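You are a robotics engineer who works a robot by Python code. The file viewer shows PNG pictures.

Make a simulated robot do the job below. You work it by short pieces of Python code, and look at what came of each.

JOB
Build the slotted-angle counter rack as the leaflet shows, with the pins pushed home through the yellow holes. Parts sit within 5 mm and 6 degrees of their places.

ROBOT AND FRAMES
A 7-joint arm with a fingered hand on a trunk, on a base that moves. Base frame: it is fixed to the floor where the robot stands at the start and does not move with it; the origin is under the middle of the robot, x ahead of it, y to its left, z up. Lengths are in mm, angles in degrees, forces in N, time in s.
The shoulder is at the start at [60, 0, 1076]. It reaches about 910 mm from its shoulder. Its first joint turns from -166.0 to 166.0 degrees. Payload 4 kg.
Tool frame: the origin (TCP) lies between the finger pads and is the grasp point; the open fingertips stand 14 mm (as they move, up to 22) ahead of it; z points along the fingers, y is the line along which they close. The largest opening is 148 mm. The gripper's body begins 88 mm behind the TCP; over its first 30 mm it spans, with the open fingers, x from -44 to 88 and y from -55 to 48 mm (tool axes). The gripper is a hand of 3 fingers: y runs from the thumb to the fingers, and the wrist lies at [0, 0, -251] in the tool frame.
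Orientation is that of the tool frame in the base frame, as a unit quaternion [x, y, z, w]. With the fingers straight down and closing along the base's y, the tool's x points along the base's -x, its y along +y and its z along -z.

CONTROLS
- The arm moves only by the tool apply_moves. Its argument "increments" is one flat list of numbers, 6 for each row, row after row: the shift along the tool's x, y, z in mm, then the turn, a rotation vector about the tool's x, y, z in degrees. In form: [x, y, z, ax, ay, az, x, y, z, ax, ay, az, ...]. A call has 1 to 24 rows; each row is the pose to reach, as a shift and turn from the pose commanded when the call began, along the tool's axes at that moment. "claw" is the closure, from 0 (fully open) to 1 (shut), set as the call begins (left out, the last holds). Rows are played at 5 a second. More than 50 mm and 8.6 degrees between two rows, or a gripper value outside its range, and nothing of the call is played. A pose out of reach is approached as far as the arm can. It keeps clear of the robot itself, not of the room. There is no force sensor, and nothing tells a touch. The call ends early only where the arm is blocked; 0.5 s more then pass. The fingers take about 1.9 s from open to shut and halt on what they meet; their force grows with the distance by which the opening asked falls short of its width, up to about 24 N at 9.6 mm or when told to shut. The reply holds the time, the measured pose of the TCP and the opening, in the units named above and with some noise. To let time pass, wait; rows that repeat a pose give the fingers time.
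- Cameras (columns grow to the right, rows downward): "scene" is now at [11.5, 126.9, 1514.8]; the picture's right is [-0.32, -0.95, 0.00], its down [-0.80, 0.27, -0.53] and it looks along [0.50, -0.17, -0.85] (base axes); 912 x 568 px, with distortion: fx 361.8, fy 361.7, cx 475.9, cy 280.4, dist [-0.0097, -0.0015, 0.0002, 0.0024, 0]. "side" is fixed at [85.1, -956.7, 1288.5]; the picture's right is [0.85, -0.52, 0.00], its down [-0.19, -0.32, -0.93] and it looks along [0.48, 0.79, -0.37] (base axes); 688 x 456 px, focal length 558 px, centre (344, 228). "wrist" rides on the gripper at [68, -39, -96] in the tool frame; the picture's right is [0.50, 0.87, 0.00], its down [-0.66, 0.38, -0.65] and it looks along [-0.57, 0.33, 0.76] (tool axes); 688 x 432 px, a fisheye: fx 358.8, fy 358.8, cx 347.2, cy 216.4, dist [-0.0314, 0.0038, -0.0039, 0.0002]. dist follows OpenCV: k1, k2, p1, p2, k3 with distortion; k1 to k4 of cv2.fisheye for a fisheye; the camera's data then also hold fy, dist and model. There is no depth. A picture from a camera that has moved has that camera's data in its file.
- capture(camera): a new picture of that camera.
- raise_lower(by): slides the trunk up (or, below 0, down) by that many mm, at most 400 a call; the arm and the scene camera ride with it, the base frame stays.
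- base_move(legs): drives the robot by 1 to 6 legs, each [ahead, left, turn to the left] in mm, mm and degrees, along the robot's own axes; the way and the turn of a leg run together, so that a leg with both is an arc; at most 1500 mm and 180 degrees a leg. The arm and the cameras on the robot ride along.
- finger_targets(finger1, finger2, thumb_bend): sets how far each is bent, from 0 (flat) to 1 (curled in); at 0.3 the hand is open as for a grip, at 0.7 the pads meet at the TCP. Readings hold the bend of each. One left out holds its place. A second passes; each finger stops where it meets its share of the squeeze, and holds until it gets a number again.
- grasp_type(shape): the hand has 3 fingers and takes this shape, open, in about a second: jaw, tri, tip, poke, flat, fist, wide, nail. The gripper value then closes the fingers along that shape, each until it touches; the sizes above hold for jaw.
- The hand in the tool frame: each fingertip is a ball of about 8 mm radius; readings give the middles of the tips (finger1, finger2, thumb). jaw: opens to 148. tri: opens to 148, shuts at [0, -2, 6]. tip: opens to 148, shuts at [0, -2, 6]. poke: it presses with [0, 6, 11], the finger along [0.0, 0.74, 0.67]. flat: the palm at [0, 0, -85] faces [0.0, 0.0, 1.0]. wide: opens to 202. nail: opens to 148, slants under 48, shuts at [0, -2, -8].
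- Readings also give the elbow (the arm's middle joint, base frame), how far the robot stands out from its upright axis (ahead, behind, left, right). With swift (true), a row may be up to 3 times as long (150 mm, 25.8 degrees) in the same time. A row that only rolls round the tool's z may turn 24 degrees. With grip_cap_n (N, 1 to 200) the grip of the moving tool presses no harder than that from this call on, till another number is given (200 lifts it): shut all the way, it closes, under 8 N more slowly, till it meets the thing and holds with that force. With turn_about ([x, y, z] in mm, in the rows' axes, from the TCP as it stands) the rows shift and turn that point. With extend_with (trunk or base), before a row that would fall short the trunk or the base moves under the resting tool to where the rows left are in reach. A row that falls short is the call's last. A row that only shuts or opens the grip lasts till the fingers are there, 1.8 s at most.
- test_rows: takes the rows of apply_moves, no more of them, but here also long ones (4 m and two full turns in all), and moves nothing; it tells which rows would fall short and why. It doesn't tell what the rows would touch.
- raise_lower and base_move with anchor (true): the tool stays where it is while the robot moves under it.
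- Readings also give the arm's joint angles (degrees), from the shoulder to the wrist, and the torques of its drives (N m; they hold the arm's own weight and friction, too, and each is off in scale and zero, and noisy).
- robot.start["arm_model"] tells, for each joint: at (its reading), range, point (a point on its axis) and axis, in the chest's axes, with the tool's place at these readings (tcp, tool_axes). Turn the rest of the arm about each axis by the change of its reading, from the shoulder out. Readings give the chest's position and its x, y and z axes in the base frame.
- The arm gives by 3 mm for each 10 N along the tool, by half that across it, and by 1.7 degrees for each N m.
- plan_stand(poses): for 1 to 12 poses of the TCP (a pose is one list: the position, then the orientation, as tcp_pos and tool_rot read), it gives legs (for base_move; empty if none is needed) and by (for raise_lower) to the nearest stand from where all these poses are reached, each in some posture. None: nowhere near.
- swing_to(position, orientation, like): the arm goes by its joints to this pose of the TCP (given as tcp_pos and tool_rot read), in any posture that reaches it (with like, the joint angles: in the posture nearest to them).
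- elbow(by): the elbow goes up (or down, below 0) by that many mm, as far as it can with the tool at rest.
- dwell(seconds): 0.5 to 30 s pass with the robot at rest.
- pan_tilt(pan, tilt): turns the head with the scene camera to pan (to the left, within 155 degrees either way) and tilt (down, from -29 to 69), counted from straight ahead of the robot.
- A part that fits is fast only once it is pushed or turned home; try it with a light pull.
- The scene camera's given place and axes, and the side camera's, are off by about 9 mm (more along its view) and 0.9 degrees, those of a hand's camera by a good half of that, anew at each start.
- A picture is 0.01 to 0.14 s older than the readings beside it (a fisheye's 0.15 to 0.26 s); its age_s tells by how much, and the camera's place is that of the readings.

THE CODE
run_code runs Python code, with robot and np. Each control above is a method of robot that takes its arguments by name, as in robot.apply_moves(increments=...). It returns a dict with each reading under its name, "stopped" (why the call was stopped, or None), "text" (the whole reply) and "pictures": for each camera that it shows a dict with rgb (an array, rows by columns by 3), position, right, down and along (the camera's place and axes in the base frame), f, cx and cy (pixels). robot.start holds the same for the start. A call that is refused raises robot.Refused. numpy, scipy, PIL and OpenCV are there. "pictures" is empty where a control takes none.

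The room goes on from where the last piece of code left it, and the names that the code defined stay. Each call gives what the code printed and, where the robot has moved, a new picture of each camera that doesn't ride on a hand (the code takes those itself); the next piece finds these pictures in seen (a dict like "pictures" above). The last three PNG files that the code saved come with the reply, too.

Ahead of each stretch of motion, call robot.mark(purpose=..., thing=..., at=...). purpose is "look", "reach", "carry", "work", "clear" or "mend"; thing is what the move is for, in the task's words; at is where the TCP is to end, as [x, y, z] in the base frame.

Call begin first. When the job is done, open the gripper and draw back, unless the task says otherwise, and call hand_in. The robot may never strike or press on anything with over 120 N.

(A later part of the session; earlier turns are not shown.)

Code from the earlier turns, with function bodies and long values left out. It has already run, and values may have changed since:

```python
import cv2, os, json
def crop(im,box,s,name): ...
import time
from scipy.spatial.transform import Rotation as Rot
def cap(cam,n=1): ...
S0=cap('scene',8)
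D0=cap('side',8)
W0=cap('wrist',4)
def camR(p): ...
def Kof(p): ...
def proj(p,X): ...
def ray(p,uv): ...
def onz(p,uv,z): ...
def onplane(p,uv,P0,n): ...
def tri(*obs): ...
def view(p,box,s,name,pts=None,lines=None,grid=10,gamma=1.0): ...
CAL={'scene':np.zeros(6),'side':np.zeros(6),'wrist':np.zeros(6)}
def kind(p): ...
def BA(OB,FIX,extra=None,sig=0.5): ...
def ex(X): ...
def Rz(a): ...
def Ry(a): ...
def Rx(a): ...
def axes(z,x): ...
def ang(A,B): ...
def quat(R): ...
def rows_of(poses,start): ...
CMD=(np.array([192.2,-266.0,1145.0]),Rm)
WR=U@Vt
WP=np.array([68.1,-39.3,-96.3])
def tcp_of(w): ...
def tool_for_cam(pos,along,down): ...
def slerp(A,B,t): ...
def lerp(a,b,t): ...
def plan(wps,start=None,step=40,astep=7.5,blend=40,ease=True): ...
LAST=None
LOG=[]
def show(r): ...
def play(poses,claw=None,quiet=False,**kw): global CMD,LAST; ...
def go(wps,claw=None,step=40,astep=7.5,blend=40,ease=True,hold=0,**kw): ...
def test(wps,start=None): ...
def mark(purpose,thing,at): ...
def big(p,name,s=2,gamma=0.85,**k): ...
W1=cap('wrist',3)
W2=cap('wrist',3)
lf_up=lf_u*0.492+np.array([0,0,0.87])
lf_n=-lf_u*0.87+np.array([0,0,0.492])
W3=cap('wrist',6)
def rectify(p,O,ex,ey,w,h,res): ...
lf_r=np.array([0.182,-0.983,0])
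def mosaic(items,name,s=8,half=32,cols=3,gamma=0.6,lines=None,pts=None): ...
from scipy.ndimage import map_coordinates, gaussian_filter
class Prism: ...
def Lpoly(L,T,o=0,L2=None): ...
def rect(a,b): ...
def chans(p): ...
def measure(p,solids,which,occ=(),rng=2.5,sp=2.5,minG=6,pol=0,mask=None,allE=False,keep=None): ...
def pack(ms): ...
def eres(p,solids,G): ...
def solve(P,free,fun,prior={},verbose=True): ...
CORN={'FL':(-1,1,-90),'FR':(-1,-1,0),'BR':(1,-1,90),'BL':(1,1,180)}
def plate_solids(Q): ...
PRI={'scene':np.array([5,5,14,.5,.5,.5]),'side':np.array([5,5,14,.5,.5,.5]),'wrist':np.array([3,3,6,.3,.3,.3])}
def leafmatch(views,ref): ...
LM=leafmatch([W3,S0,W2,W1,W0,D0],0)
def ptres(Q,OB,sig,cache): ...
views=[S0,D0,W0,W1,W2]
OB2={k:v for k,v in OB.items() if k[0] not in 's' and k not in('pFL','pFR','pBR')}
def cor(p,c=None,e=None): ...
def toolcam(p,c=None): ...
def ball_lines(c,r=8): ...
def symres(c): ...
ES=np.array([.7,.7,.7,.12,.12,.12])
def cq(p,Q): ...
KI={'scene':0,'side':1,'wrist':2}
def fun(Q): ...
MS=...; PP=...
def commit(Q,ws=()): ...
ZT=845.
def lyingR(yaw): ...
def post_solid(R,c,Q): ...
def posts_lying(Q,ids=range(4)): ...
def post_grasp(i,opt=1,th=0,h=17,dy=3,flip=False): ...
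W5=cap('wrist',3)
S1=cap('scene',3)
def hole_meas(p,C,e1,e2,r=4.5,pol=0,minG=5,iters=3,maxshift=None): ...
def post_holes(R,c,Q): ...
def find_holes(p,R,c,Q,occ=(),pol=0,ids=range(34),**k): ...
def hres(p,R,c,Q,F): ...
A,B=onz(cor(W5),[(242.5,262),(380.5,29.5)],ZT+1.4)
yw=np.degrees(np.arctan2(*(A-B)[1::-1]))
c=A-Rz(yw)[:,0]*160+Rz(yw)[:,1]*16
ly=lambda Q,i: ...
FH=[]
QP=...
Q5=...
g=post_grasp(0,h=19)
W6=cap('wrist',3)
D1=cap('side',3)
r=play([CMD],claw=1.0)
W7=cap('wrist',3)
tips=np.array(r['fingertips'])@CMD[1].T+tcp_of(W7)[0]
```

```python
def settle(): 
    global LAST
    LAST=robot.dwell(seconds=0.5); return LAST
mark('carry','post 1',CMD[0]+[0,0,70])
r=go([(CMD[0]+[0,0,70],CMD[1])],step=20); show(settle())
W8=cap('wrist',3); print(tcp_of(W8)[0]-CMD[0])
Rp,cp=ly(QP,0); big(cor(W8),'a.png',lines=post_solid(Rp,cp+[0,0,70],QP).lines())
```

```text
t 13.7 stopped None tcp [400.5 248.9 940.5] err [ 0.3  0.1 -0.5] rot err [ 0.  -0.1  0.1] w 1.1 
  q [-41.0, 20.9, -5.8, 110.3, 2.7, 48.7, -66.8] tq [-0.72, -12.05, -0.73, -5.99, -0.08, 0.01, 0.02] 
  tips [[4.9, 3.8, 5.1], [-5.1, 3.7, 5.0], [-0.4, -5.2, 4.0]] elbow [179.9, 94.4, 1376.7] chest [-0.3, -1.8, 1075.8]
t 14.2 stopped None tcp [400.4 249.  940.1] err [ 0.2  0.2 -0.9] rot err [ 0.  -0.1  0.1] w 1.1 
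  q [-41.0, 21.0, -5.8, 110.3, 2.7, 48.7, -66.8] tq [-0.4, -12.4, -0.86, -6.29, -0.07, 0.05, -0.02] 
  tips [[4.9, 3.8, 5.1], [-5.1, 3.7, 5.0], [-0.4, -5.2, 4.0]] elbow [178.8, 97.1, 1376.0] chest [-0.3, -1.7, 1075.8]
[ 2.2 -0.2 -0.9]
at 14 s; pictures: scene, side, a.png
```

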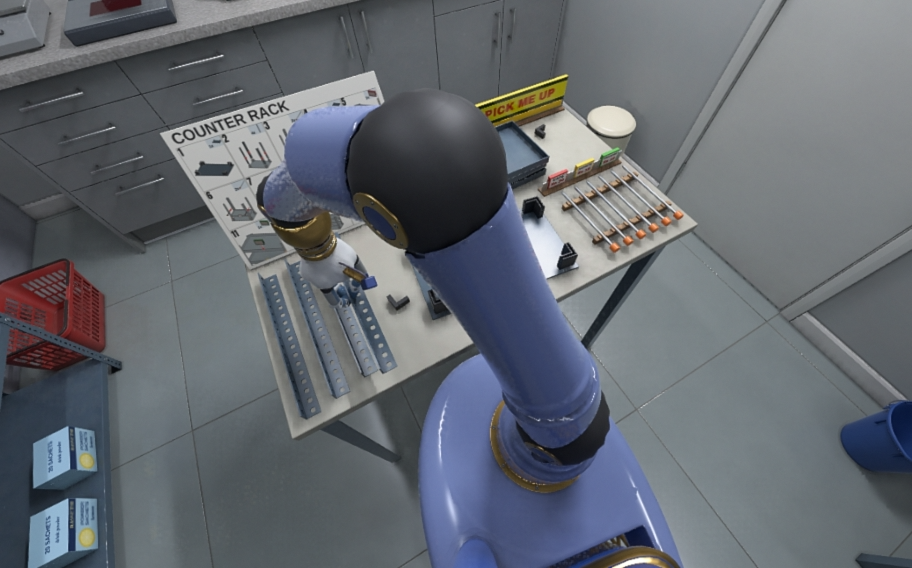

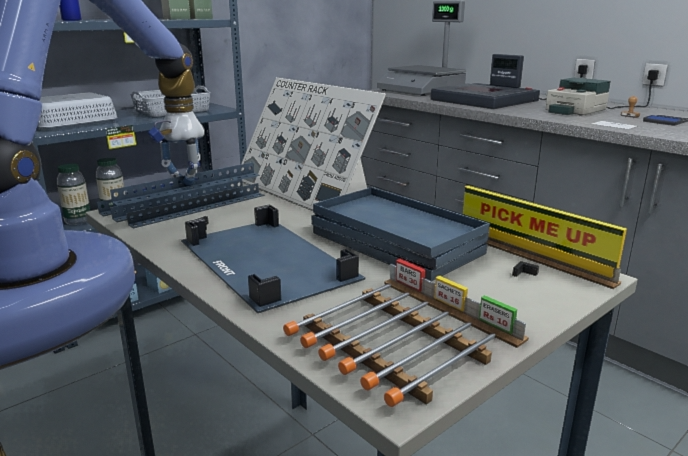

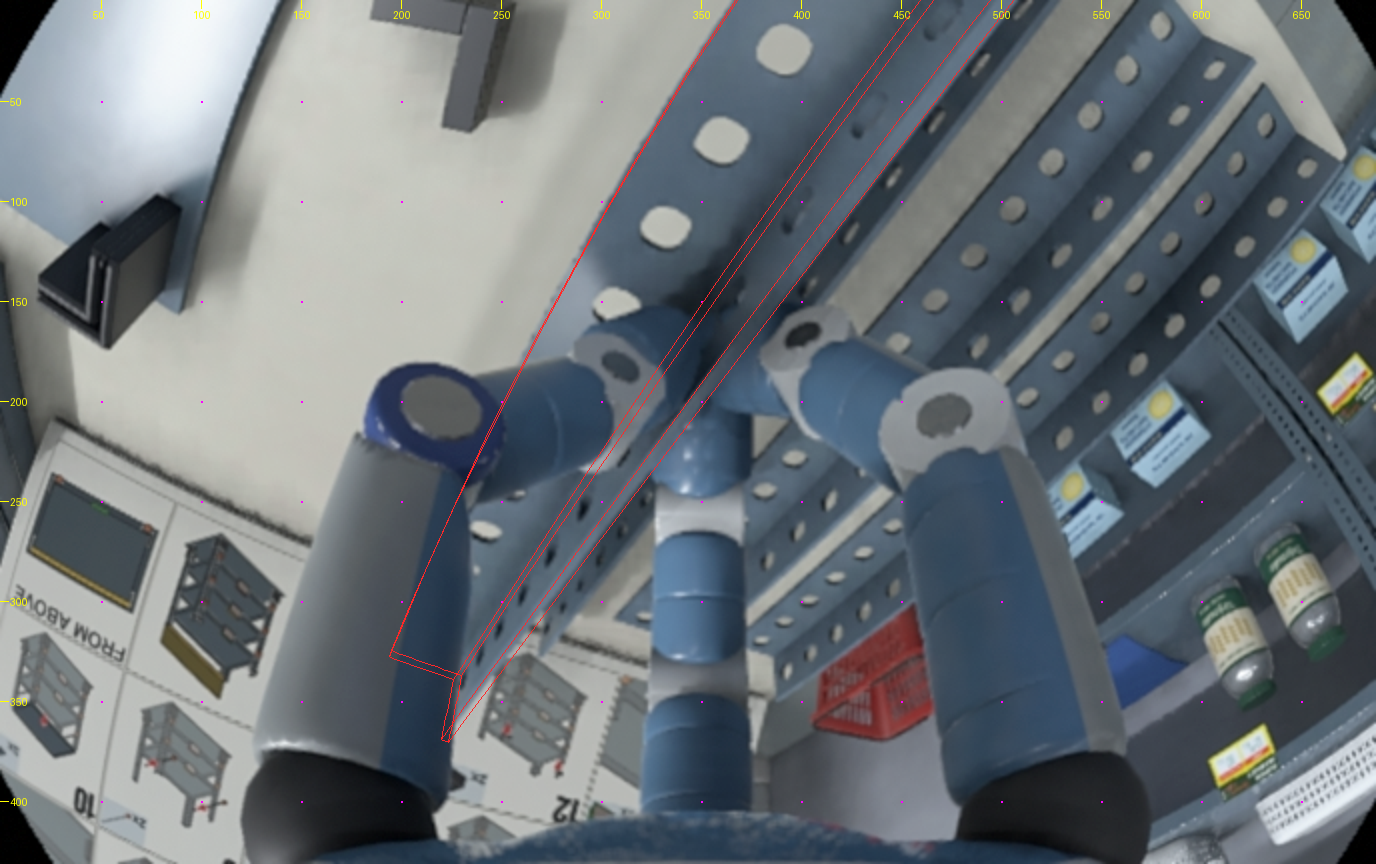

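```python
def camfit(w,show_=True):
    Q=dict(QP); Q.update({k:v.copy() for k,v in CAL.items()}); w['key']='e'; Q['e']=np.zeros(6)
    for it in range(2):
        so=posts_lying(Q,[1,2,3]); Fs={i:find_holes(cq(w,Q),*ly(Q,i),Q,occ=[so[j] for j in so if j!=i],pol=1) for i in so}
        Q=solve(Q,['e'],lambda Q:np.concatenate([hres(cq(w,Q),*ly(Q,i),Q,F)/0.3 for i,F in Fs.items()]),prior={'e':(0,ES*10)},verbose=it==1)
    c=cq(w,Q); c0=cor(w,CAL['wrist'],0); del w['key']
    dR=camR(c)@camR(c0).T; p,R=tcp_of(w); pt=c['position']+dR@(p-c0['position'])
    print(' true tcp',pt,' cam-derived',p,' rot',np.round(np.degrees(Rot.from_matrix(dR).as_rotvec()),2).tolist())
for w in (W5,W7,W8): camfit(w)
print([ (l[0][0],l[1]['tcp_pos']) for l in LOG[-4:]])
```

```text
n 124 rms 0.65
   e [0.08, 1.43, 3.09, -0.15, 0.15, 0.06] +- [0.17, 0.18, 0.11, 0.04, 0.04, 0.03]
 true tcp [434.8 250.6 911.8]  cam-derived [432.5 248.1 913. ]  rot [0.21, -0.01, 0.06]
n 98 rms 1.14
   e [0.52, 0.23, 3.57, -0.29, 0.21, 0.18] +- [0.13, 0.18, 0.09, 0.05, 0.04, 0.04]
 true tcp [402.6 251.5 869.5]  cam-derived [401.  248.8 871.6]  rot [0.4, -0.04, -0.0]
n 102 rms 0.54
   e [0.84, 0.59, 2.06, -0.25, 0.34, 0.33] +- [0.27, 0.33, 0.16, 0.06, 0.06, 0.05]
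 true tcp [403.  251.3 939.2]  cam-derived [402.4 248.6 940.1]  rot [0.52, 0.11, -0.02]
[(array([433. , 247.7, 914. ]), [432.1, 247.6, 912.5]), (array([400.2, 248.8, 871. ]), [401.7, 248.0, 870.8]), (array([400.2, 248.8, 871. ]), [401.8, 248.0, 870.9]), (array([400.2, 248.8, 941. ]), [400.5, 248.9, 940.5])]
at 14 s; pictures: none, as the robot has not moved
```

```python
def snap(n=3,do_settle=True,others=True):
    if do_settle: settle()
    w=cap('wrist',n); p,R=tcp_of(w); rd=np.array(LAST['tcp_pos']); w['given']=(p,R); w['cmd']=CMD; w['rd']=rd; w['tips']=np.array(LAST['fingertips'])
    if np.linalg.norm((p+rd)/2-CMD[0])<2.5: pf=(p+rd+2*CMD[0])/4
    else: pf=(p+rd)/2
    Rf=slerp(R,CMD[1],0.3) if ang(R,CMD[1])<0.6 else R
    w['position']=pf+Rf@WP; w['right'],w['down'],w['along']=(Rf@WR).T
    print('snap: cam-cmd',p-CMD[0],'read-cmd',rd-CMD[0],'rot',np.round(np.degrees(Rot.from_matrix(R@CMD[1].T).as_rotvec()),2).tolist())
    if not others: return w
    return w,cap('scene',n),cap('side',n)
def inv(T): return (-T[1].T@T[0],T[1].T)
def mul(A,B): return (A[0]+A[1]@B[0],A[1]@B[1])
def boxd(Pts,b):
    c,R,h=b; q=np.abs((Pts-c)@R)-h; return np.linalg.norm(np.maximum(q,0),axis=1)+np.minimum(q.max(1),0)
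def rackR(): return Rz(PP['pl'][2])
def rack(x,y,z): return np.array([PP['pl'][0],PP['pl'][1],ZT])+rackR()@np.array([x,y,z],float)
OBS={'table':(np.array([595,-35,ZT-15]),Rz(10.4),np.array([312,505,15.])),
 'leaflet':(np.array([703,268,977.]),np.stack([lf_n,lf_r,lf_up],1),np.array([4,215,155.])),
 'trays':(np.array([712,-120,877.]),Rz(10.4),np.array([92,165,33.])),
 'header':(np.array([893,-308,897.]),Rz(10.4),np.array([15,170,55.])),
 'tags':(np.array([615,-400,865.]),Rz(10.4),np.array([12,125,22.])),
 'pins':(np.array([483,-415,858.]),Rz(10.4),np.array([112,125,15.]))}
for k,(sx,sy,a) in CORN.items(): OBS['s'+k]=(rack(sx*77,sy*147,22),rackR(),np.array([19.5,19.5,22]))
for i in (1,2,3): Rp,cp=ly(QP,i); OBS['lie%d'%i]=(cp+Rp@[14,14,0],Rp,np.array([14,14,170.]))
def hand_spheres(w=0):
    r=8+w/2; S=[((0,0,-112),50),((0,0,-160),36),((0,0,-200),42),((0,0,-251),52),((72,-42,-104),22)]
    for a in (30,150,-90):
        c,s=np.cos(np.radians(a)),np.sin(np.radians(a)); rm=45+w*0.17
        S+=[((r*c,r*s,7),10),(((r+rm)/2*c,(r+rm)/2*s,-12),11),((rm*c,rm*s,-35),12),(((rm+38)/2*c,(rm+38)/2*s,-62),12)]
    return np.array([s[0] for s in S],float),np.array([s[1] for s in S],float)
def clear(poses,held=None,w=0,skip=(),lim=40):
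    C,rad=hand_spheres(w); res={}
    for n,(p,R) in enumerate(poses):
        for nm,b in OBS.items():
            if nm in skip: continue
            d=boxd(C@R.T+p,b)-rad; k=(nm,'hand'); 
            if d.min()<res.get(k,(lim,))[0]: res[k]=(round(d.min()),n,int(d.argmin()))
            if held is not None:
                d=boxd(held@R.T+p,b); k=(nm,'held')
                if d.min()<res.get(k,(lim,))[0]: res[k]=(round(d.min()),n)
    print(len(poses),'rows; clearances',res)
def post_pts(H): return np.array([(x,y,z) for z in np.linspace(-170,170,18) for x,y in((0,0),(28,0),(0,28))])@H[1].T+H[0]
def post_goal(k,dz=0):
    sx,sy,a=CORN[k]; o=PP['sAB']-PP['sT']/2+QP['pT']/2
    return rack(sx*o[0],sy*o[1],3.5+170+dz),rackR()@Rz(a)
# in-hand pose from the wrist picture
def inhand(w,H,verbose=True,edges=True):
    q=toolcam(w); Q=dict(QP); Q['d']=np.zeros(6); T=lambda Q:(H[1]@Rot.from_rotvec(np.radians(Q['d'][3:])).as_matrix(),H[0]+H[1]@Q['d'][:3])
    for it in range(3):
        F=find_holes(q,*T(Q),Q)
        Q=solve(Q,['d'],lambda Q:hres(q,*T(Q),Q,F)/0.3,prior={'d':(0,np.array([2,2,2,2,2,3.]))},verbose=verbose and it==2)
    print(sorted(F)); R,c=T(Q); return (c,R)
Rp,cp=ly(QP,0); H=mul(inv(g),(cp,Rp))
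MSHUT=np.zeros((432,688),np.uint8)
for poly in [[(115,432),(125,360),(172,215),(185,185),(215,177),(275,175),(290,160),(335,148),(420,148),(432,172),(490,182),(520,225),(568,375),(578,432),(470,432),(447,250),(400,225),(380,215),(380,432),(318,432),(322,235),(290,242),(238,255),(230,432)],[(200,432),(200,420),(345,402),(480,415),(480,432)]]:
    cv2.fillPoly(MSHUT,[np.array(poly,np.int32)],1)
MSHUT=MSHUT>0; W8['mask']=MSHUT; W7['mask']=MSHUT
H=inhand(W8,H); print(H[0],np.round(H[1],3).tolist())
G=mul(post_goal('BL',55),inv(H)); print(G[0],np.round(G[1],2).tolist())
mid=(np.array([440,190,1070.]),slerp(CMD[1],G[1],0.35))
P=plan([mid+(80,),(G[0]+[0,0,25],G[1],20),G]); clear(P,post_pts(H)); test([mid,(G[0]+[0,0,25],G[1]),G])
```

```text
n 16 rms 0.63
   d [0.25, 0.74, -0.02, -0.23, -0.68, 0.45] +- [0.12, 0.85, 0.17, 0.26, 0.09, 2.77]
[4, 8, 9, 10, 11]
[-0.  -1.9 25.9] [[0.012, -0.004, 1.0], [-1.0, 0.008, 0.012], [-0.008, -1.0, -0.004]]
[ 538.    80.5 1073.6] [[-0.01, 1.0, -0.05], [0.0, 0.05, 1.0], [1.0, 0.01, -0.0]]
19 rows; clearances {('sBL', 'held'): (14, 18)}
every row is in reach
fingertips at the last pose, as now bent (base frame): [[542.0, 86.0, 1078.0], [542.0, 86.0, 1069.0], [533.0, 84.0, 1073.0]]
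at 14 s; pictures: scene, side
```

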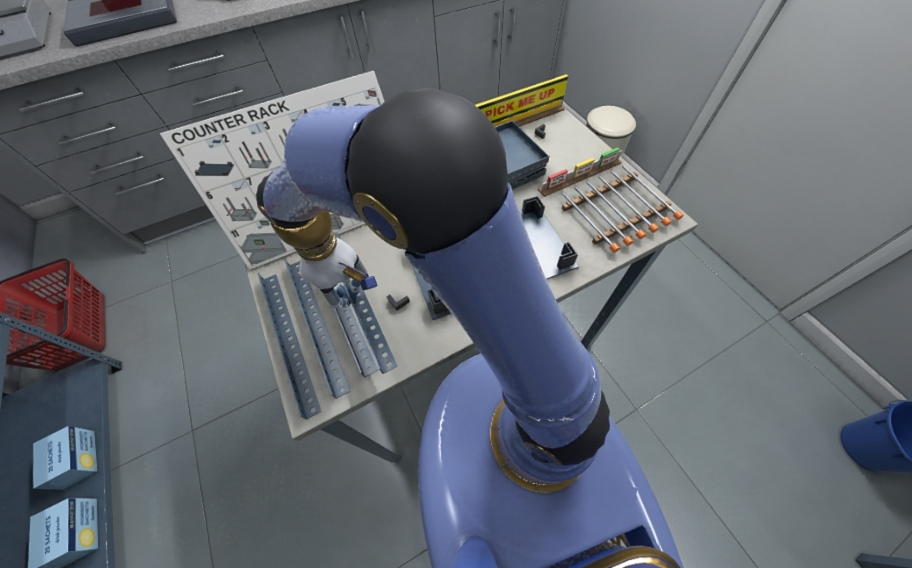

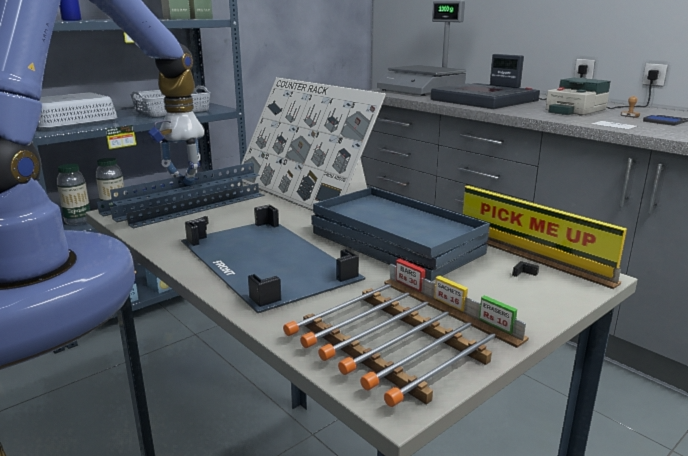

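```python
mark('carry','post 1',G[0])
r=play(P)
W9,S9,D9=snap(); W9['mask']=MSHUT
H=inhand(W9,H); Tp=mul(tcp_of(W9),H); so=plate_solids(PP); L=post_solid(Tp[1],Tp[0],QP).lines()+so['BL'].lines()
big(cor(W9),'a.png',lines=L)
mosaic([(cor(S9),rack(85,150,50)),(cor(D9),rack(85,150,50)),(cor(W9),rack(85,150,50))],'b.png',s=8,half=30,gamma=0.6,lines=L)
```

```text
t 18.3 stopped None tcp [ 538.5   79.1 1073.1] err [ 0.5 -1.4 -0.5] rot err [-0.   0.2 -0.1] w 0.9 
  q [23.4, 46.3, 6.0, 90.0, 70.8, 101.9, -47.8] tq [-0.87, -17.71, 1.07, -5.0, 0.91, 1.12, 0.01] 
  tips [[5.9, 4.3, 5.0], [-5.1, 3.7, 5.0], [-0.4, -5.2, 4.0]] elbow [307.3, -104.5, 1282.6] chest [-0.1, -1.9, 1076.4]
snap: cam-cmd [-0.1 -0.8  0.3] read-cmd [ 0.3 -1.1 -0.3] rot [-0.19, 0.16, -0.14]
n 14 rms 0.99
   d [0.19, 0.09, -1.89, 2.99, 1.1, -0.02] +- [0.15, 0.88, 0.19, 0.31, 0.12, 2.77]
[4, 9, 10, 11]
at 19 s; pictures: scene, side, a.png, b.png
```

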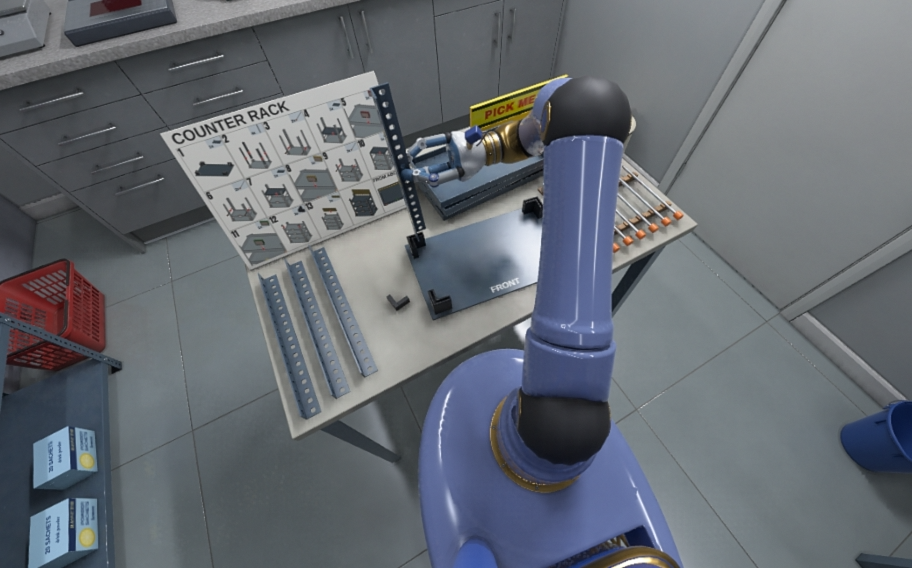

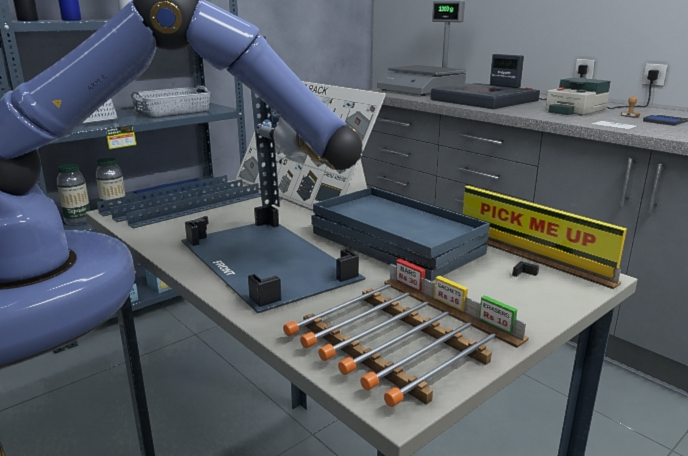

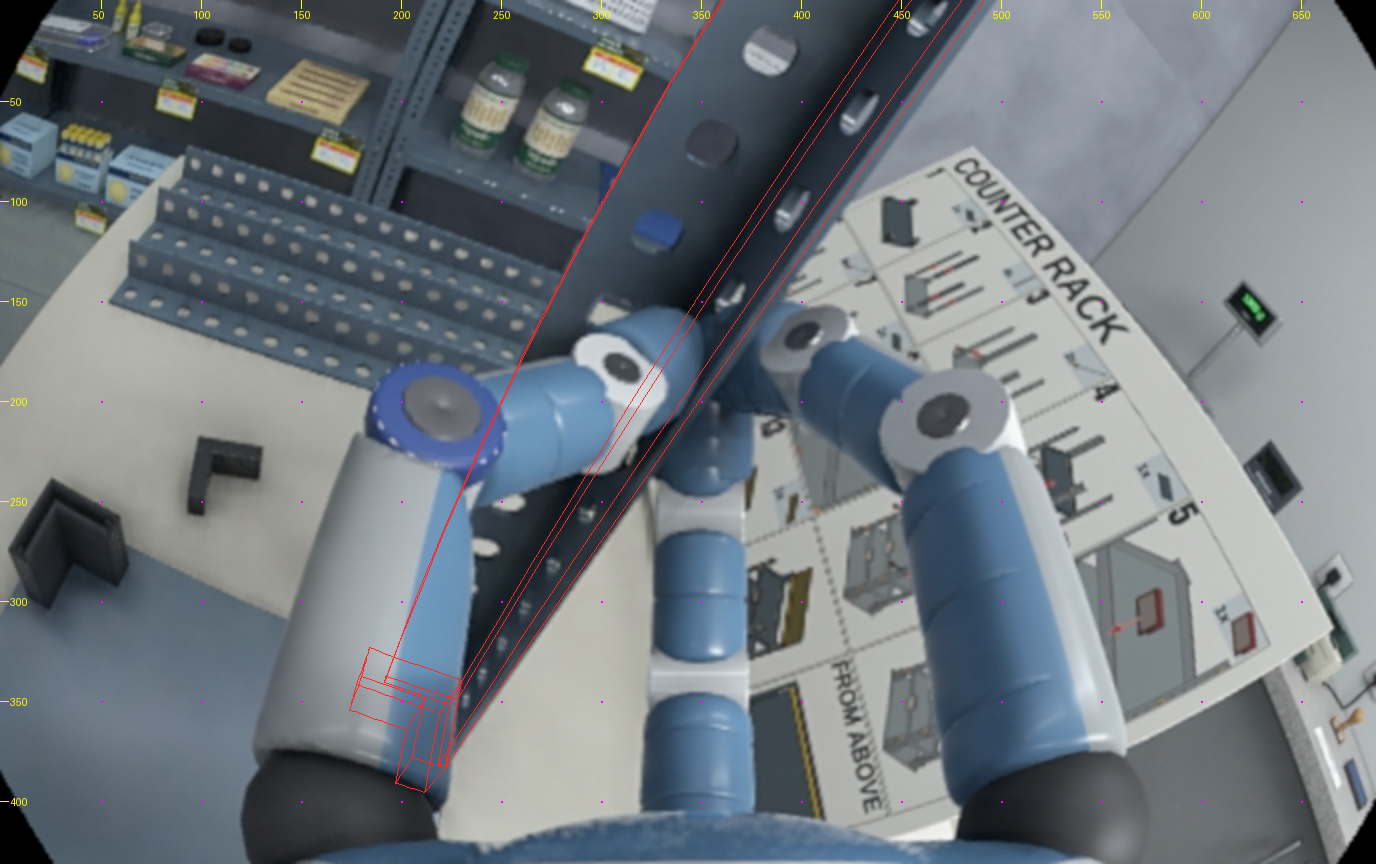

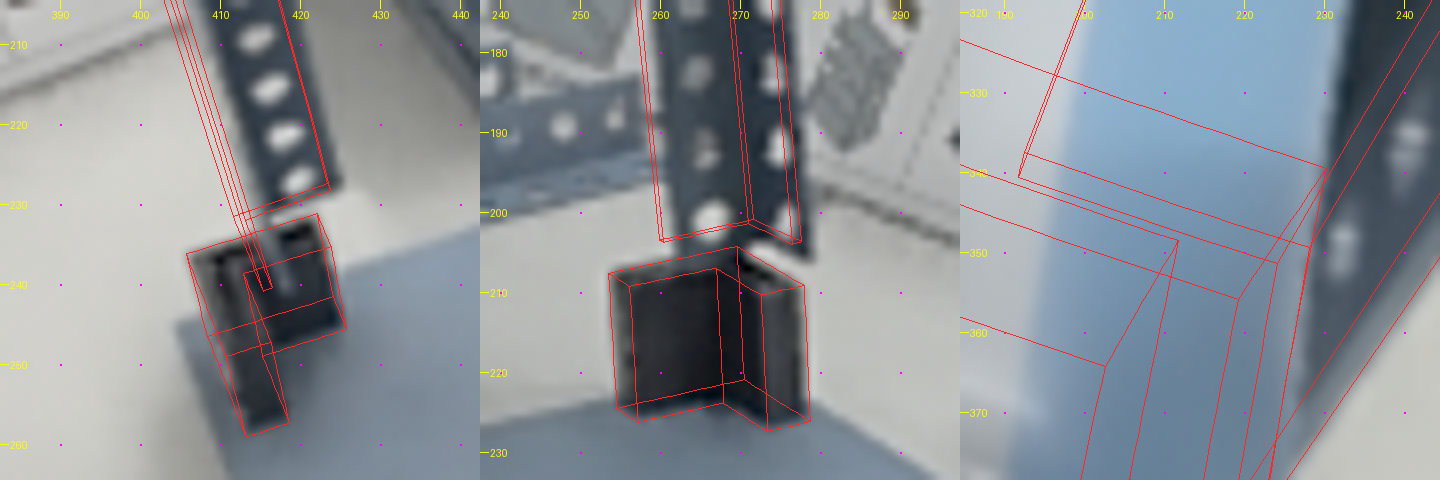

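```python
GQ=dict(PP); GQ.update({k:QP[k] for k in ('pW','pT','pL','hO','p1','p2','p3')}); GQ.update({k:v.copy() for k,v in CAL.items()})
WV=[W0,W1,W2,W3,W5,W7,W8,W9]; SIG={}
for i,w in enumerate(WV):
    w['key']='_e%d'%i; GQ[w['key']]=np.zeros(6) if i>3 else w['e'].copy(); SIG[w['key']]=(0,ES*(3 if i in(1,2,3) else 1))
GQ['_e4']=np.array([.07,1.5,2.9,-.11,.13,.03]); GQ['_e5']=np.array([.5,.23,3.5,-.29,.2,.18]); GQ['_e6']=np.array([.84,.59,2.06,-.25,.34,.33])
def pose6(T0,d): return (T0[1]@Rot.from_rotvec(np.radians(d[3:])).as_matrix(),T0[0]+T0[1]@d[:3])
Tp9=Tp; GQ['d9']=np.array([0,-4,-2,0,0,0.])
HS=sum([],[])
def hand_occ(T,w=0):
    out=[]
    for c,r in zip(*hand_spheres(w)): out.append(Ball(T[0]+T[1]@c,r+2))
    return out
class Ball:
    def __init__(s,c,r): s.c=np.array(c); s.r=r
    def hit(s,o,d):
        b=d@(s.c-o); D_=b*b-((s.c-o)@(s.c-o)-s.r**2); return np.where((D_>0)&(b>0),b-np.sqrt(np.abs(D_)),np.inf)
occ9=hand_occ(tcp_of(W9))
view(cq(W9,GQ),(0,60,300,320),4.5,'a.png',gamma=0.7,lines=plate_solids(GQ)['FL'].lines(),pts=np.concatenate([post_holes(*ly(GQ,i),GQ) for i in (1,2,3)]))
R_,c_=pose6(Tp9,GQ['d9'])
mosaic([(cor(S9),c_+[0,0,110]),(cor(S9),c_-[0,0,90]),(cor(D9),c_-[0,0,100])],'b.png',s=6,half=40,gamma=0.6,lines=post_solid(R_,c_,GQ).lines(),pts=post_holes(R_,c_,GQ))
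```

```text
at 19 s; pictures: a.png, b.png
```

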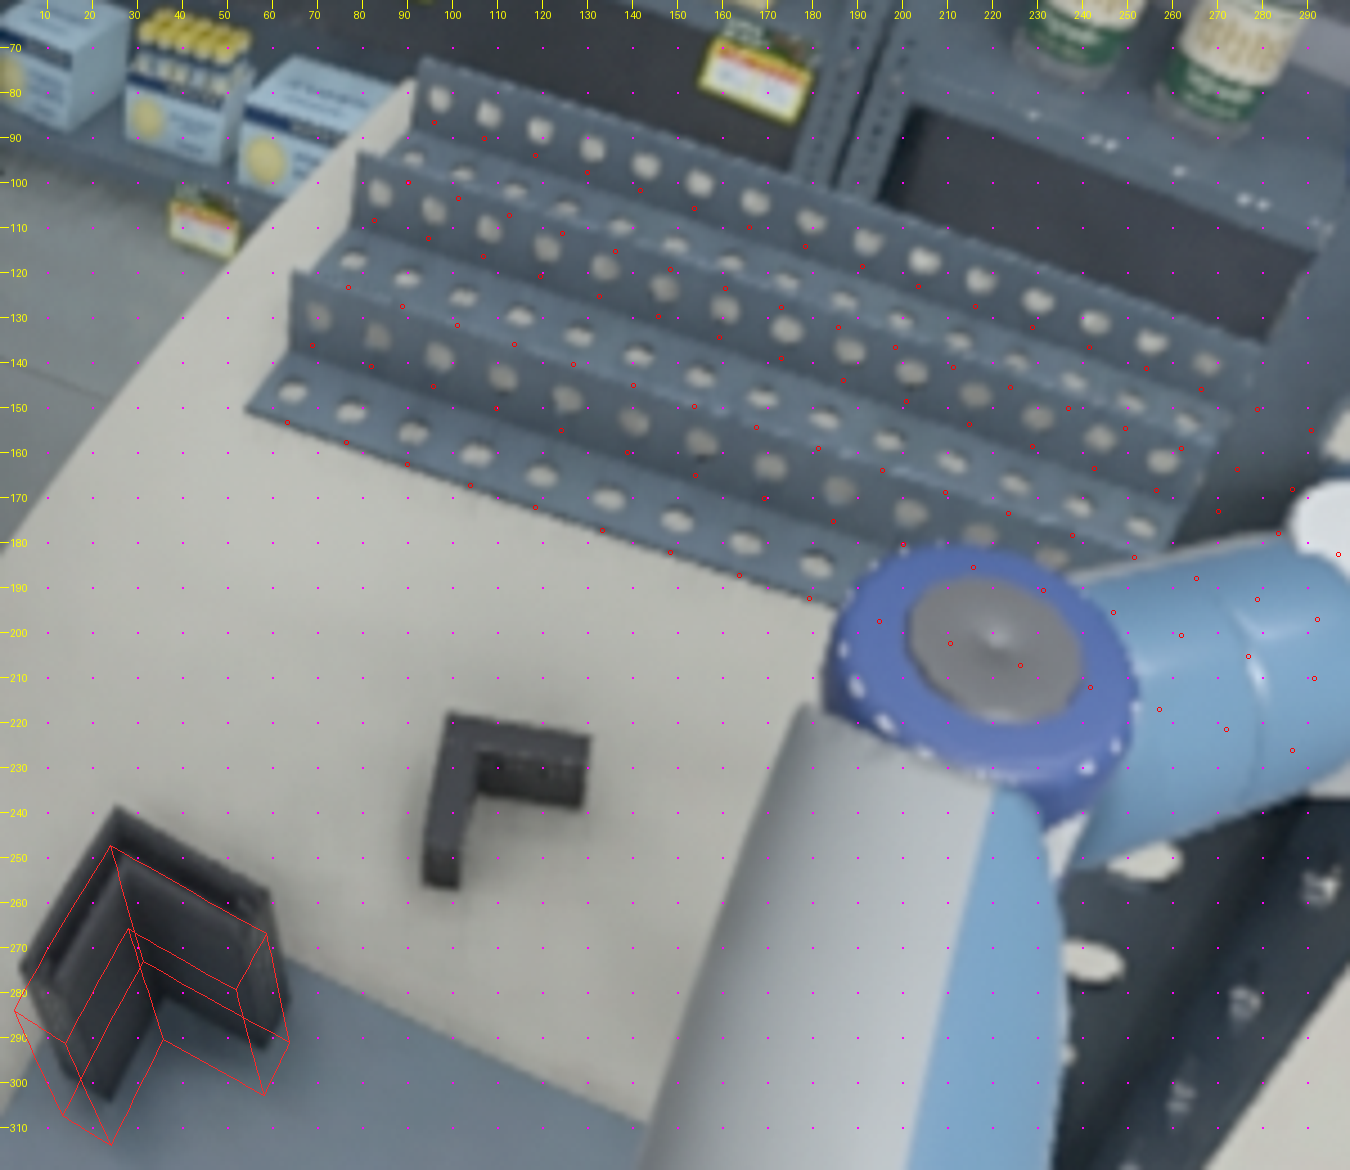

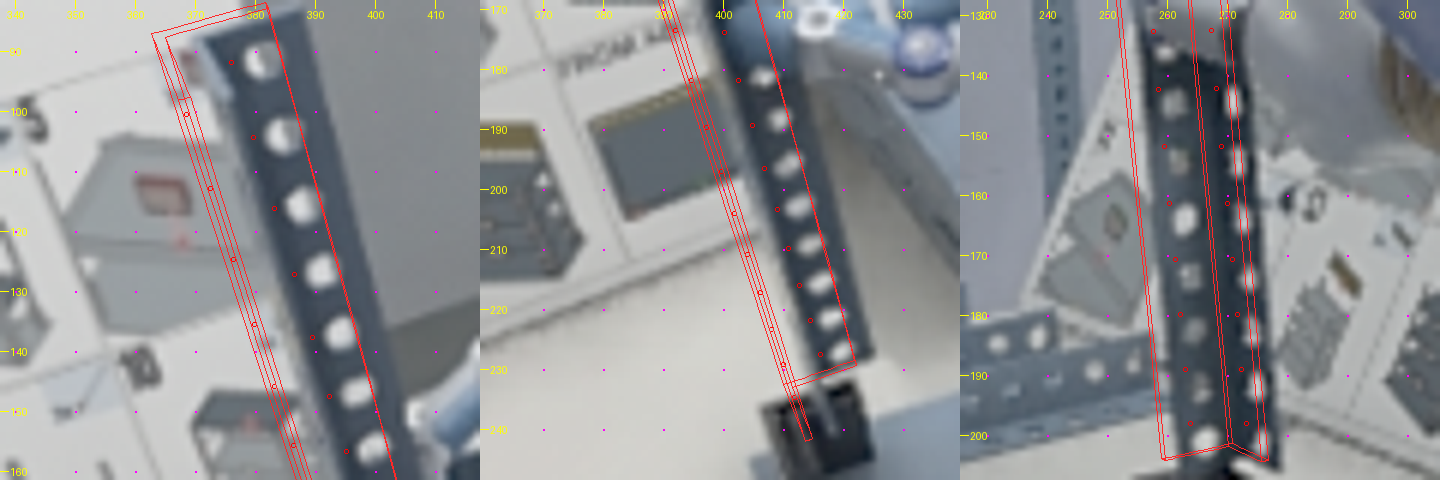

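```python
GQ['d9']=np.zeros(6)
def f0(Q):
    q=cq(W9,Q); a=post_holes(*ly(Q,1),Q); b=post_holes(*ly(Q,3),Q)
    r=(proj(q,[a[16],a[8],b[33],b[19],plate_solids(Q)['FL'].V[6]])-np.array([(64.3,146.5),(180.7,185.3),(97,81.3),(267.5,140.3),(25.5,238.5)])).ravel()
    h=post_holes(*pose6(Tp9,Q['d9']),Q)
    return np.r_[r,(proj(cq(S9,Q),h[[33,17]])-[(380.3,91.5),(419.7,227)]).ravel(),(proj(cq(D9,Q),h[[0,4]])-[(266.5,200.7),(262.8,163.7)]).ravel()]/3
GQ=solve(GQ,['_e7','d9'],f0,prior={'_e7':(0,ES*20),'d9':(0,np.array([20,20,20,3,3,3]))}); print(np.round(GQ['_e7'],2).tolist(),f0(GQ)*3)
def remeasure(Q):
    global MS,FH,F9,E9
    so=plate_solids(Q); MS=[(p,pack(measure(cq(p,Q),so,ks,rng=1.5,pol=1,sp=4))) for p,ks in [(p,list(so)) for p in views]+[(W9,['FL']),(W8,['BL']),(W5,['BL'])]]
    FH=[]; sl=posts_lying(Q,[1,2,3])
    for p in (S0,W2,W3,W5,W7,W8,W9):
        for i in sl: FH.append((p,i,find_holes(cq(p,Q),*ly(Q,i),Q,occ=[sl[j] for j in sl if j!=i],pol=1)))
    R_,c_=pose6(Tp9,Q['d9']); me={0:post_solid(R_,c_,Q)}
    F9=[(p,find_holes(cq(p,Q),R_,c_,Q,occ=occ9 if p is not W9 else ())) for p in (S9,D9,W9)]
    E9=[(p,pack(measure(cq(p,Q),me,[0],occ=occ9 if p is not W9 else (),rng=1.5 if p is not W9 else 3,pol=1,sp=4,minG=12))) for p in (S9,D9,W9)]
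    print([len(F) for p,i,F in FH],[len(F) for p,F in F9])
def gfun(Q):
    so=plate_solids(Q); c={id(p):cq(p,Q) for p in [S0,D0,S9,D9]+WV}
    r1,Xp=ptres(Q,OB2,0.7,c); r2,_=ptres(Q,LM,0.3,c); R_,c_=pose6(Tp9,Q['d9']); me={0:post_solid(R_,c_,Q)}
    return np.concatenate([(eres(c[id(p)],so,G)+Q['bias'][KI[kind(p)]])/0.5 for p,G in MS]+[r1,r2,[(Xp[n][2]-Q['zt'])/1 for n in ('tabFL','tabFR')],symres(Q['wrist'])*1.5]
      +[hres(c[id(p)],*ly(Q,i),Q,F)/0.3 for p,i,F in FH]+[hres(c[id(p)],R_,c_,Q,F)/0.3 for p,F in F9]+[(eres(c[id(p)],me,G)+Q['bias'][KI[kind(p)]])/0.6 for p,G in E9])
t=time.time()
for it in range(2):
    remeasure(GQ)
    GQ=solve(GQ,[k for k in GQ if k not in('pL',)],gfun,prior={**{k:(0,PRI[k]) for k in PRI},'pt':(3,.5),'bias':(0,.3),'pT':(2.7,.3),**SIG},verbose=it==1)
for w in WV: print(np.round(GQ[w['key']],2).tolist())
print(time.time()-t)
```

```text
n 30 rms 0.12
   d9 [-2.29, 3.08, -5.55, 0.28, -0.33, 0.05] +- [5.44, 3.68, 4.24, 1.28, 1.65, 2.99]
[-1.14, 4.89, -1.29, -0.43, 0.06, -0.11] [ 0.3  0.2 -0.3  0.2  0.4 -0.3 -0.1 -0.2 -0.2  0.2  0.1  0.3 -0.   0.  -0.2 -0.5  0.2 -0.3]
[3, 4, 12, 20, 18, 11, 3, 4, 5, 13, 23, 23, 15, 20, 10, 3, 18, 26, 18, 26, 20] [6, 7, 3]
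[2, 4, 13, 21, 16, 9, 3, 4, 5, 13, 23, 23, 16, 20, 8, 2, 18, 26, 19, 27, 22] [6, 6, 4]
n 2520 rms 0.53
   pl [453.77, -59.19, 3.32] +- [1.18, 1.07, 0.06]
   zt 849.76 +- [1.27]
   pab [104.83, 174.83] +- [0.13, 0.16]
   pt 4.79 +- [0.19]
   sAB [95.73, 165.56] +- [0.1, 0.15]
   sL 38.8 +- [0.11]
   sT 13.07 +- [0.11]
   sH 43.73 +- [0.18]
   scene [-0.65, -7.8, -20.07, -0.51, 0.3, 0.12] +- [1.52, 1.02, 1.49, 0.06, 0.06, 0.06]
   side [0.74, -1.59, -1.88, 0.18, -0.36, -0.16] +- [1.43, 1.08, 2.11, 0.04, 0.07, 0.06]
   wrist [-0.07, 2.84, -5.89, -0.52, 0.17, 0.04] +- [0.2, 0.6, 1.89, 0.06, 0.06, 0.07]
   bias [-0.16, -0.25, -0.47] +- [0.05, 0.06, 0.07]
   pW 28.16 +- [0.15]
   pT 2.04 +- [0.24]
   hO 15.87 +- [0.12]
   p1 [433.84, 296.25, 10.92] +- [1.18, 1.08, 0.07]
   p2 [411.37, 351.92, 10.42] +- [1.19, 1.08, 0.07]
   p3 [391.29, 408.71, 10.71] +- [1.2, 1.08, 0.07]
   d9 [-0.71, 4.77, -1.8, -0.05, -0.26, 4.08] +- [1.19, 1.11, 1.22, 0.08, 0.06, 0.45]
[0.04, 0.17, -0.07, 0.02, 0.0, 0.07]
[1.75, 1.09, 0.54, 0.16, -0.02, -0.02]
[-1.67, -1.88, -2.5, 0.25, -0.03, -0.11]
[-0.27, 0.2, -0.07, 0.34, 0.04, -0.16]
[-0.3, 0.29, 0.7, -0.03, 0.03, -0.06]
[0.09, -0.59, 1.11, -0.08, 0.06, 0.04]
[1.04, 0.18, -0.73, -0.02, 0.05, 0.04]
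[0.4, 0.17, -0.87, -0.06, -0.03, 0.02]
52.33981728553772
at 19 s; pictures: none, as the robot has not moved
```

```python
commit(GQ,WV); PP.update({k:GQ[k] for k in ('pl','zt','pab','pt','sAB','sL','sT','sH')}); ZT=GQ['zt']; QP.update({k:GQ[k] for k in ('pW','pT','hO','p1','p2','p3','zt')}); BIAS=GQ['bias']
for k in OBS: OBS[k]=(OBS[k][0]+[0,0,ZT-845],)+OBS[k][1:]
def post_goal(k,dz=0):
    sx,sy,a=CORN[k]; o=PP['sAB']-PP['sT']/2+QP['pT']/2
    return rack(sx*o[0],sy*o[1],4+170+dz),rackR()@Rz(a)
def report(T,k):
    g=post_goal(k); Rr=rackR()
    foot=lambda T,x,y:T[0]+T[1]@np.array([x,y,-170.])
    print(k,'foot corner off (rack x,y,z)',Rr.T@(foot(T,0,0)-foot(g,0,0)),'tipB',Rr.T@(foot(T,28,0)-foot(g,28,0)),'tipA',Rr.T@(foot(T,0,28)-foot(g,0,28)),'rot',np.round(Rr.T@np.degrees(Rot.from_matrix(T[1]@g[1].T).as_rotvec()),2).tolist())
R_,c_=pose6(Tp9,GQ['d9']); Tp=(c_,R_); report(Tp,'BL')
L=post_solid(R_,c_,QP).lines()+plate_solids(PP)['BL'].lines()
mosaic([(cor(S9),c_+[0,0,140]),(cor(S9),rack(85,150,50)),(cor(D9),rack(85,150,60))],'b.png',s=8,half=30,gamma=0.6,lines=L)
big(cor(W9),'a.png',lines=L,pts=post_holes(R_,c_,QP))
```

```text
BL foot corner off (rack x,y,z) [  3.  -14.1  46.5] tipB [  3.1 -16.   46.3] tipA [  4.9 -13.9  48. ] rot [-3.1, -0.6, 3.95]
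at 19 s; pictures: b.png, a.png
```

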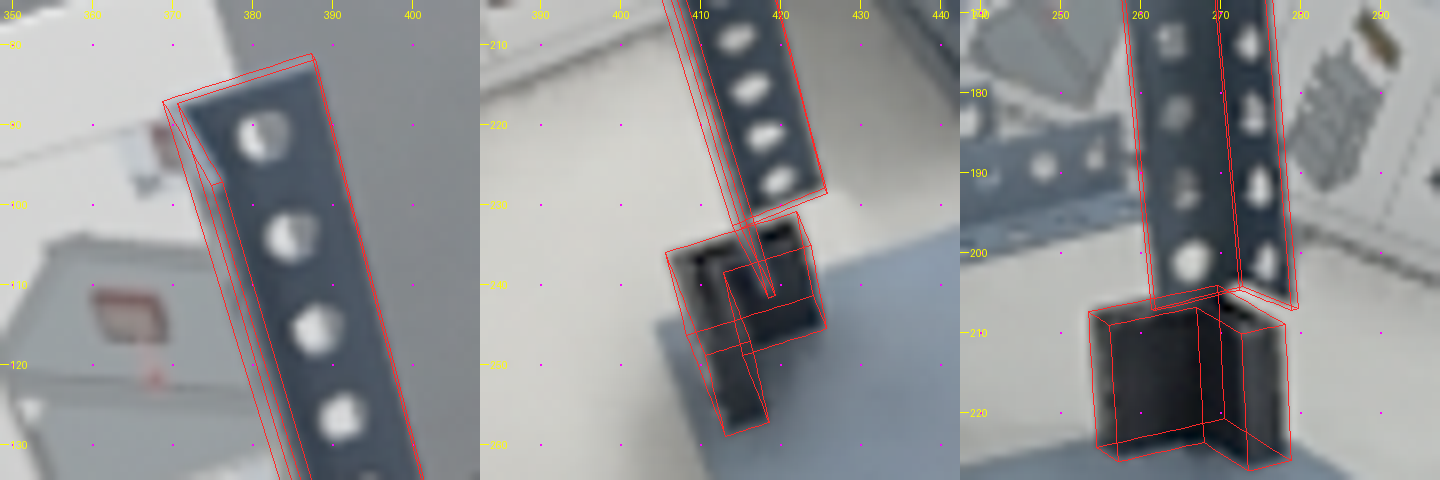

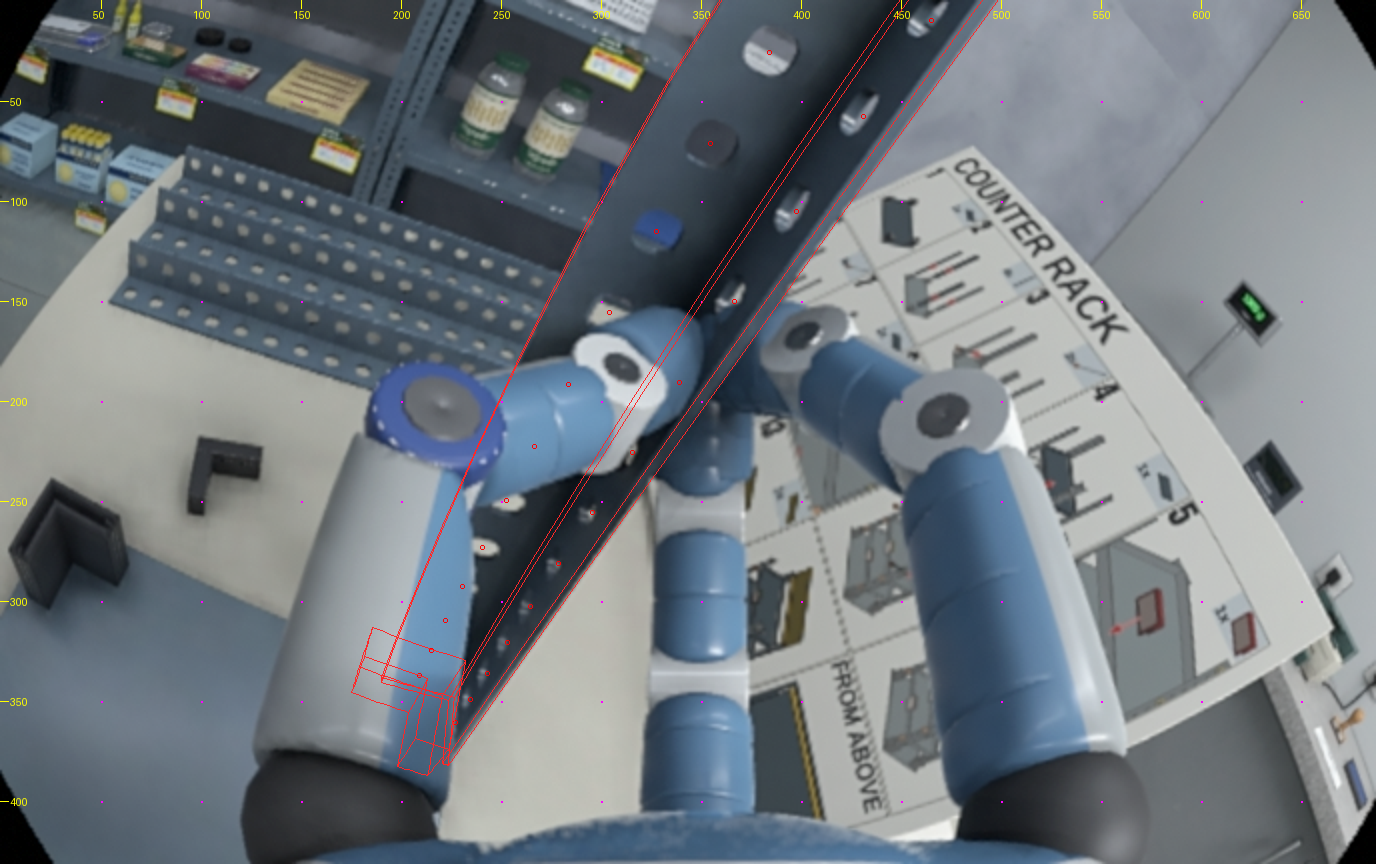

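```python
def correct(Tp,goal):
    return mul(mul(goal,inv(Tp)),CMD)
def fit_post(T,views,occ,verbose=True,rng0=3,sig=(4,4,4,2,2,3),static=None):
    Q=dict(QP); Q['d']=np.zeros(6); views=[cor(p) for p in views]
    for it in range(4):
        R_,c_=pose6(T,Q['d']); me={0:post_solid(R_,c_,Q)}; oc=lambda p:(list(occ) if kind(p)!='wrist' else [])+list(static or [])
        F=[(p,find_holes(p,R_,c_,Q,occ=oc(p))) for p in views]
        E=[(p,pack(measure(p,me,[0],occ=oc(p),rng=(rng0 if it==0 else 1.5)*(2.5 if kind(p)=='wrist' else 1),pol=0 if kind(p)=='wrist' else 1,sp=4 if kind(p)!='wrist' else 8,minG=10))) for p in views]
        Q.setdefault('_w',np.zeros(3))
        def f(Q):
            R_,c_=pose6(T,Q['d']); cw=lambda p:c_+(Q['_w'] if kind(p)=='wrist' else 0)
            return np.concatenate([hres(p,R_,cw(p),Q,x)/(0.3 if kind(p)!='wrist' else 0.6) for p,x in F]+[(eres(p,{0:post_solid(R_,cw(p),Q)},G)+BIAS[KI[kind(p)]])/(0.5 if kind(p)!='wrist' else 0.9) for p,G in E])
        Q=solve(Q,['d','_w'],f,prior={'d':(0,np.array(sig,float)),'_w':(0,0.7)},verbose=verbose and it==3)
    if verbose: print('  holes',[len(x) for p,x in F],'edges',[sum(len(g[0]) for g in G.values()) for p,G in E],'wrist shift',Q['_w'])
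    R_,c_=pose6(T,Q['d']); return (c_,R_)
def post_look(k,Tpred,name='a.png'):
    global Wn,Sn,Dn
    Wn,Sn,Dn=snap(); Wn['mask']=MSHUT
    T=fit_post(Tpred,[Wn,Sn,Dn],hand_occ(CMD),static=[s for n,s in plate_solids(PP).items() if n!='plate']); report(T,k)
    sx,sy,a=CORN[k]; L=post_solid(T[1],T[0],QP).lines()+plate_solids(PP)[k].lines()
    mosaic([(cor(Sn),rack(85*sx,150*sy,55)),(cor(Dn),rack(85*sx,150*sy,55)),(cor(Wn),CMD[0]+[0,0,30])],name,s=7,half=32,gamma=0.6,lines=L)
    return T
goal=post_goal('BL',46); N=correct(Tp,goal); print(N[0]-CMD[0])
mark('carry','post 1',N[0]); go([N],step=8,astep=2)
Tp=post_look('BL',goal)
```

```text
[-2.5  4.6 -1.4]
t 20.0 stopped None tcp [ 536.4   84.6 1071.8] err [ 0.9 -0.5 -0.5] rot err [-0.1 -0.1  0.1] w 0.9 
  q [24.2, 45.8, 6.9, 94.9, 74.4, 100.3, -50.6] tq [0.08, -17.19, 1.43, -5.02, 0.93, 1.22, 0.0] 
  tips [[5.9, 4.3, 5.0], [-5.1, 3.7, 5.0], [-0.4, -5.2, 4.0]] elbow [305.6, -105.9, 1284.9] chest [-0.2, -1.8, 1076.4]
snap: cam-cmd [-0.5  0.6 -2. ] read-cmd [ 1.  -0.7 -0.5] rot [-0.13, -0.12, 0.16]
n 184 rms 0.80
   d [-0.51, -0.43, -0.27, 0.34, 0.29, -0.08] +- [0.21, 0.12, 0.19, 0.06, 0.05, 0.5]
  holes [2, 6, 4] edges [48, 60, 43] wrist shift [-0.4  0.6 -0.8]
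BL foot corner off (rack x,y,z) [ 1.4 -0.6 45.7] tipB [ 1.4 -0.5 45.6] tipA [ 1.3 -0.6 45.9] rot [-0.34, -0.29, -0.08]
at 21 s; pictures: scene, side, a.png
```

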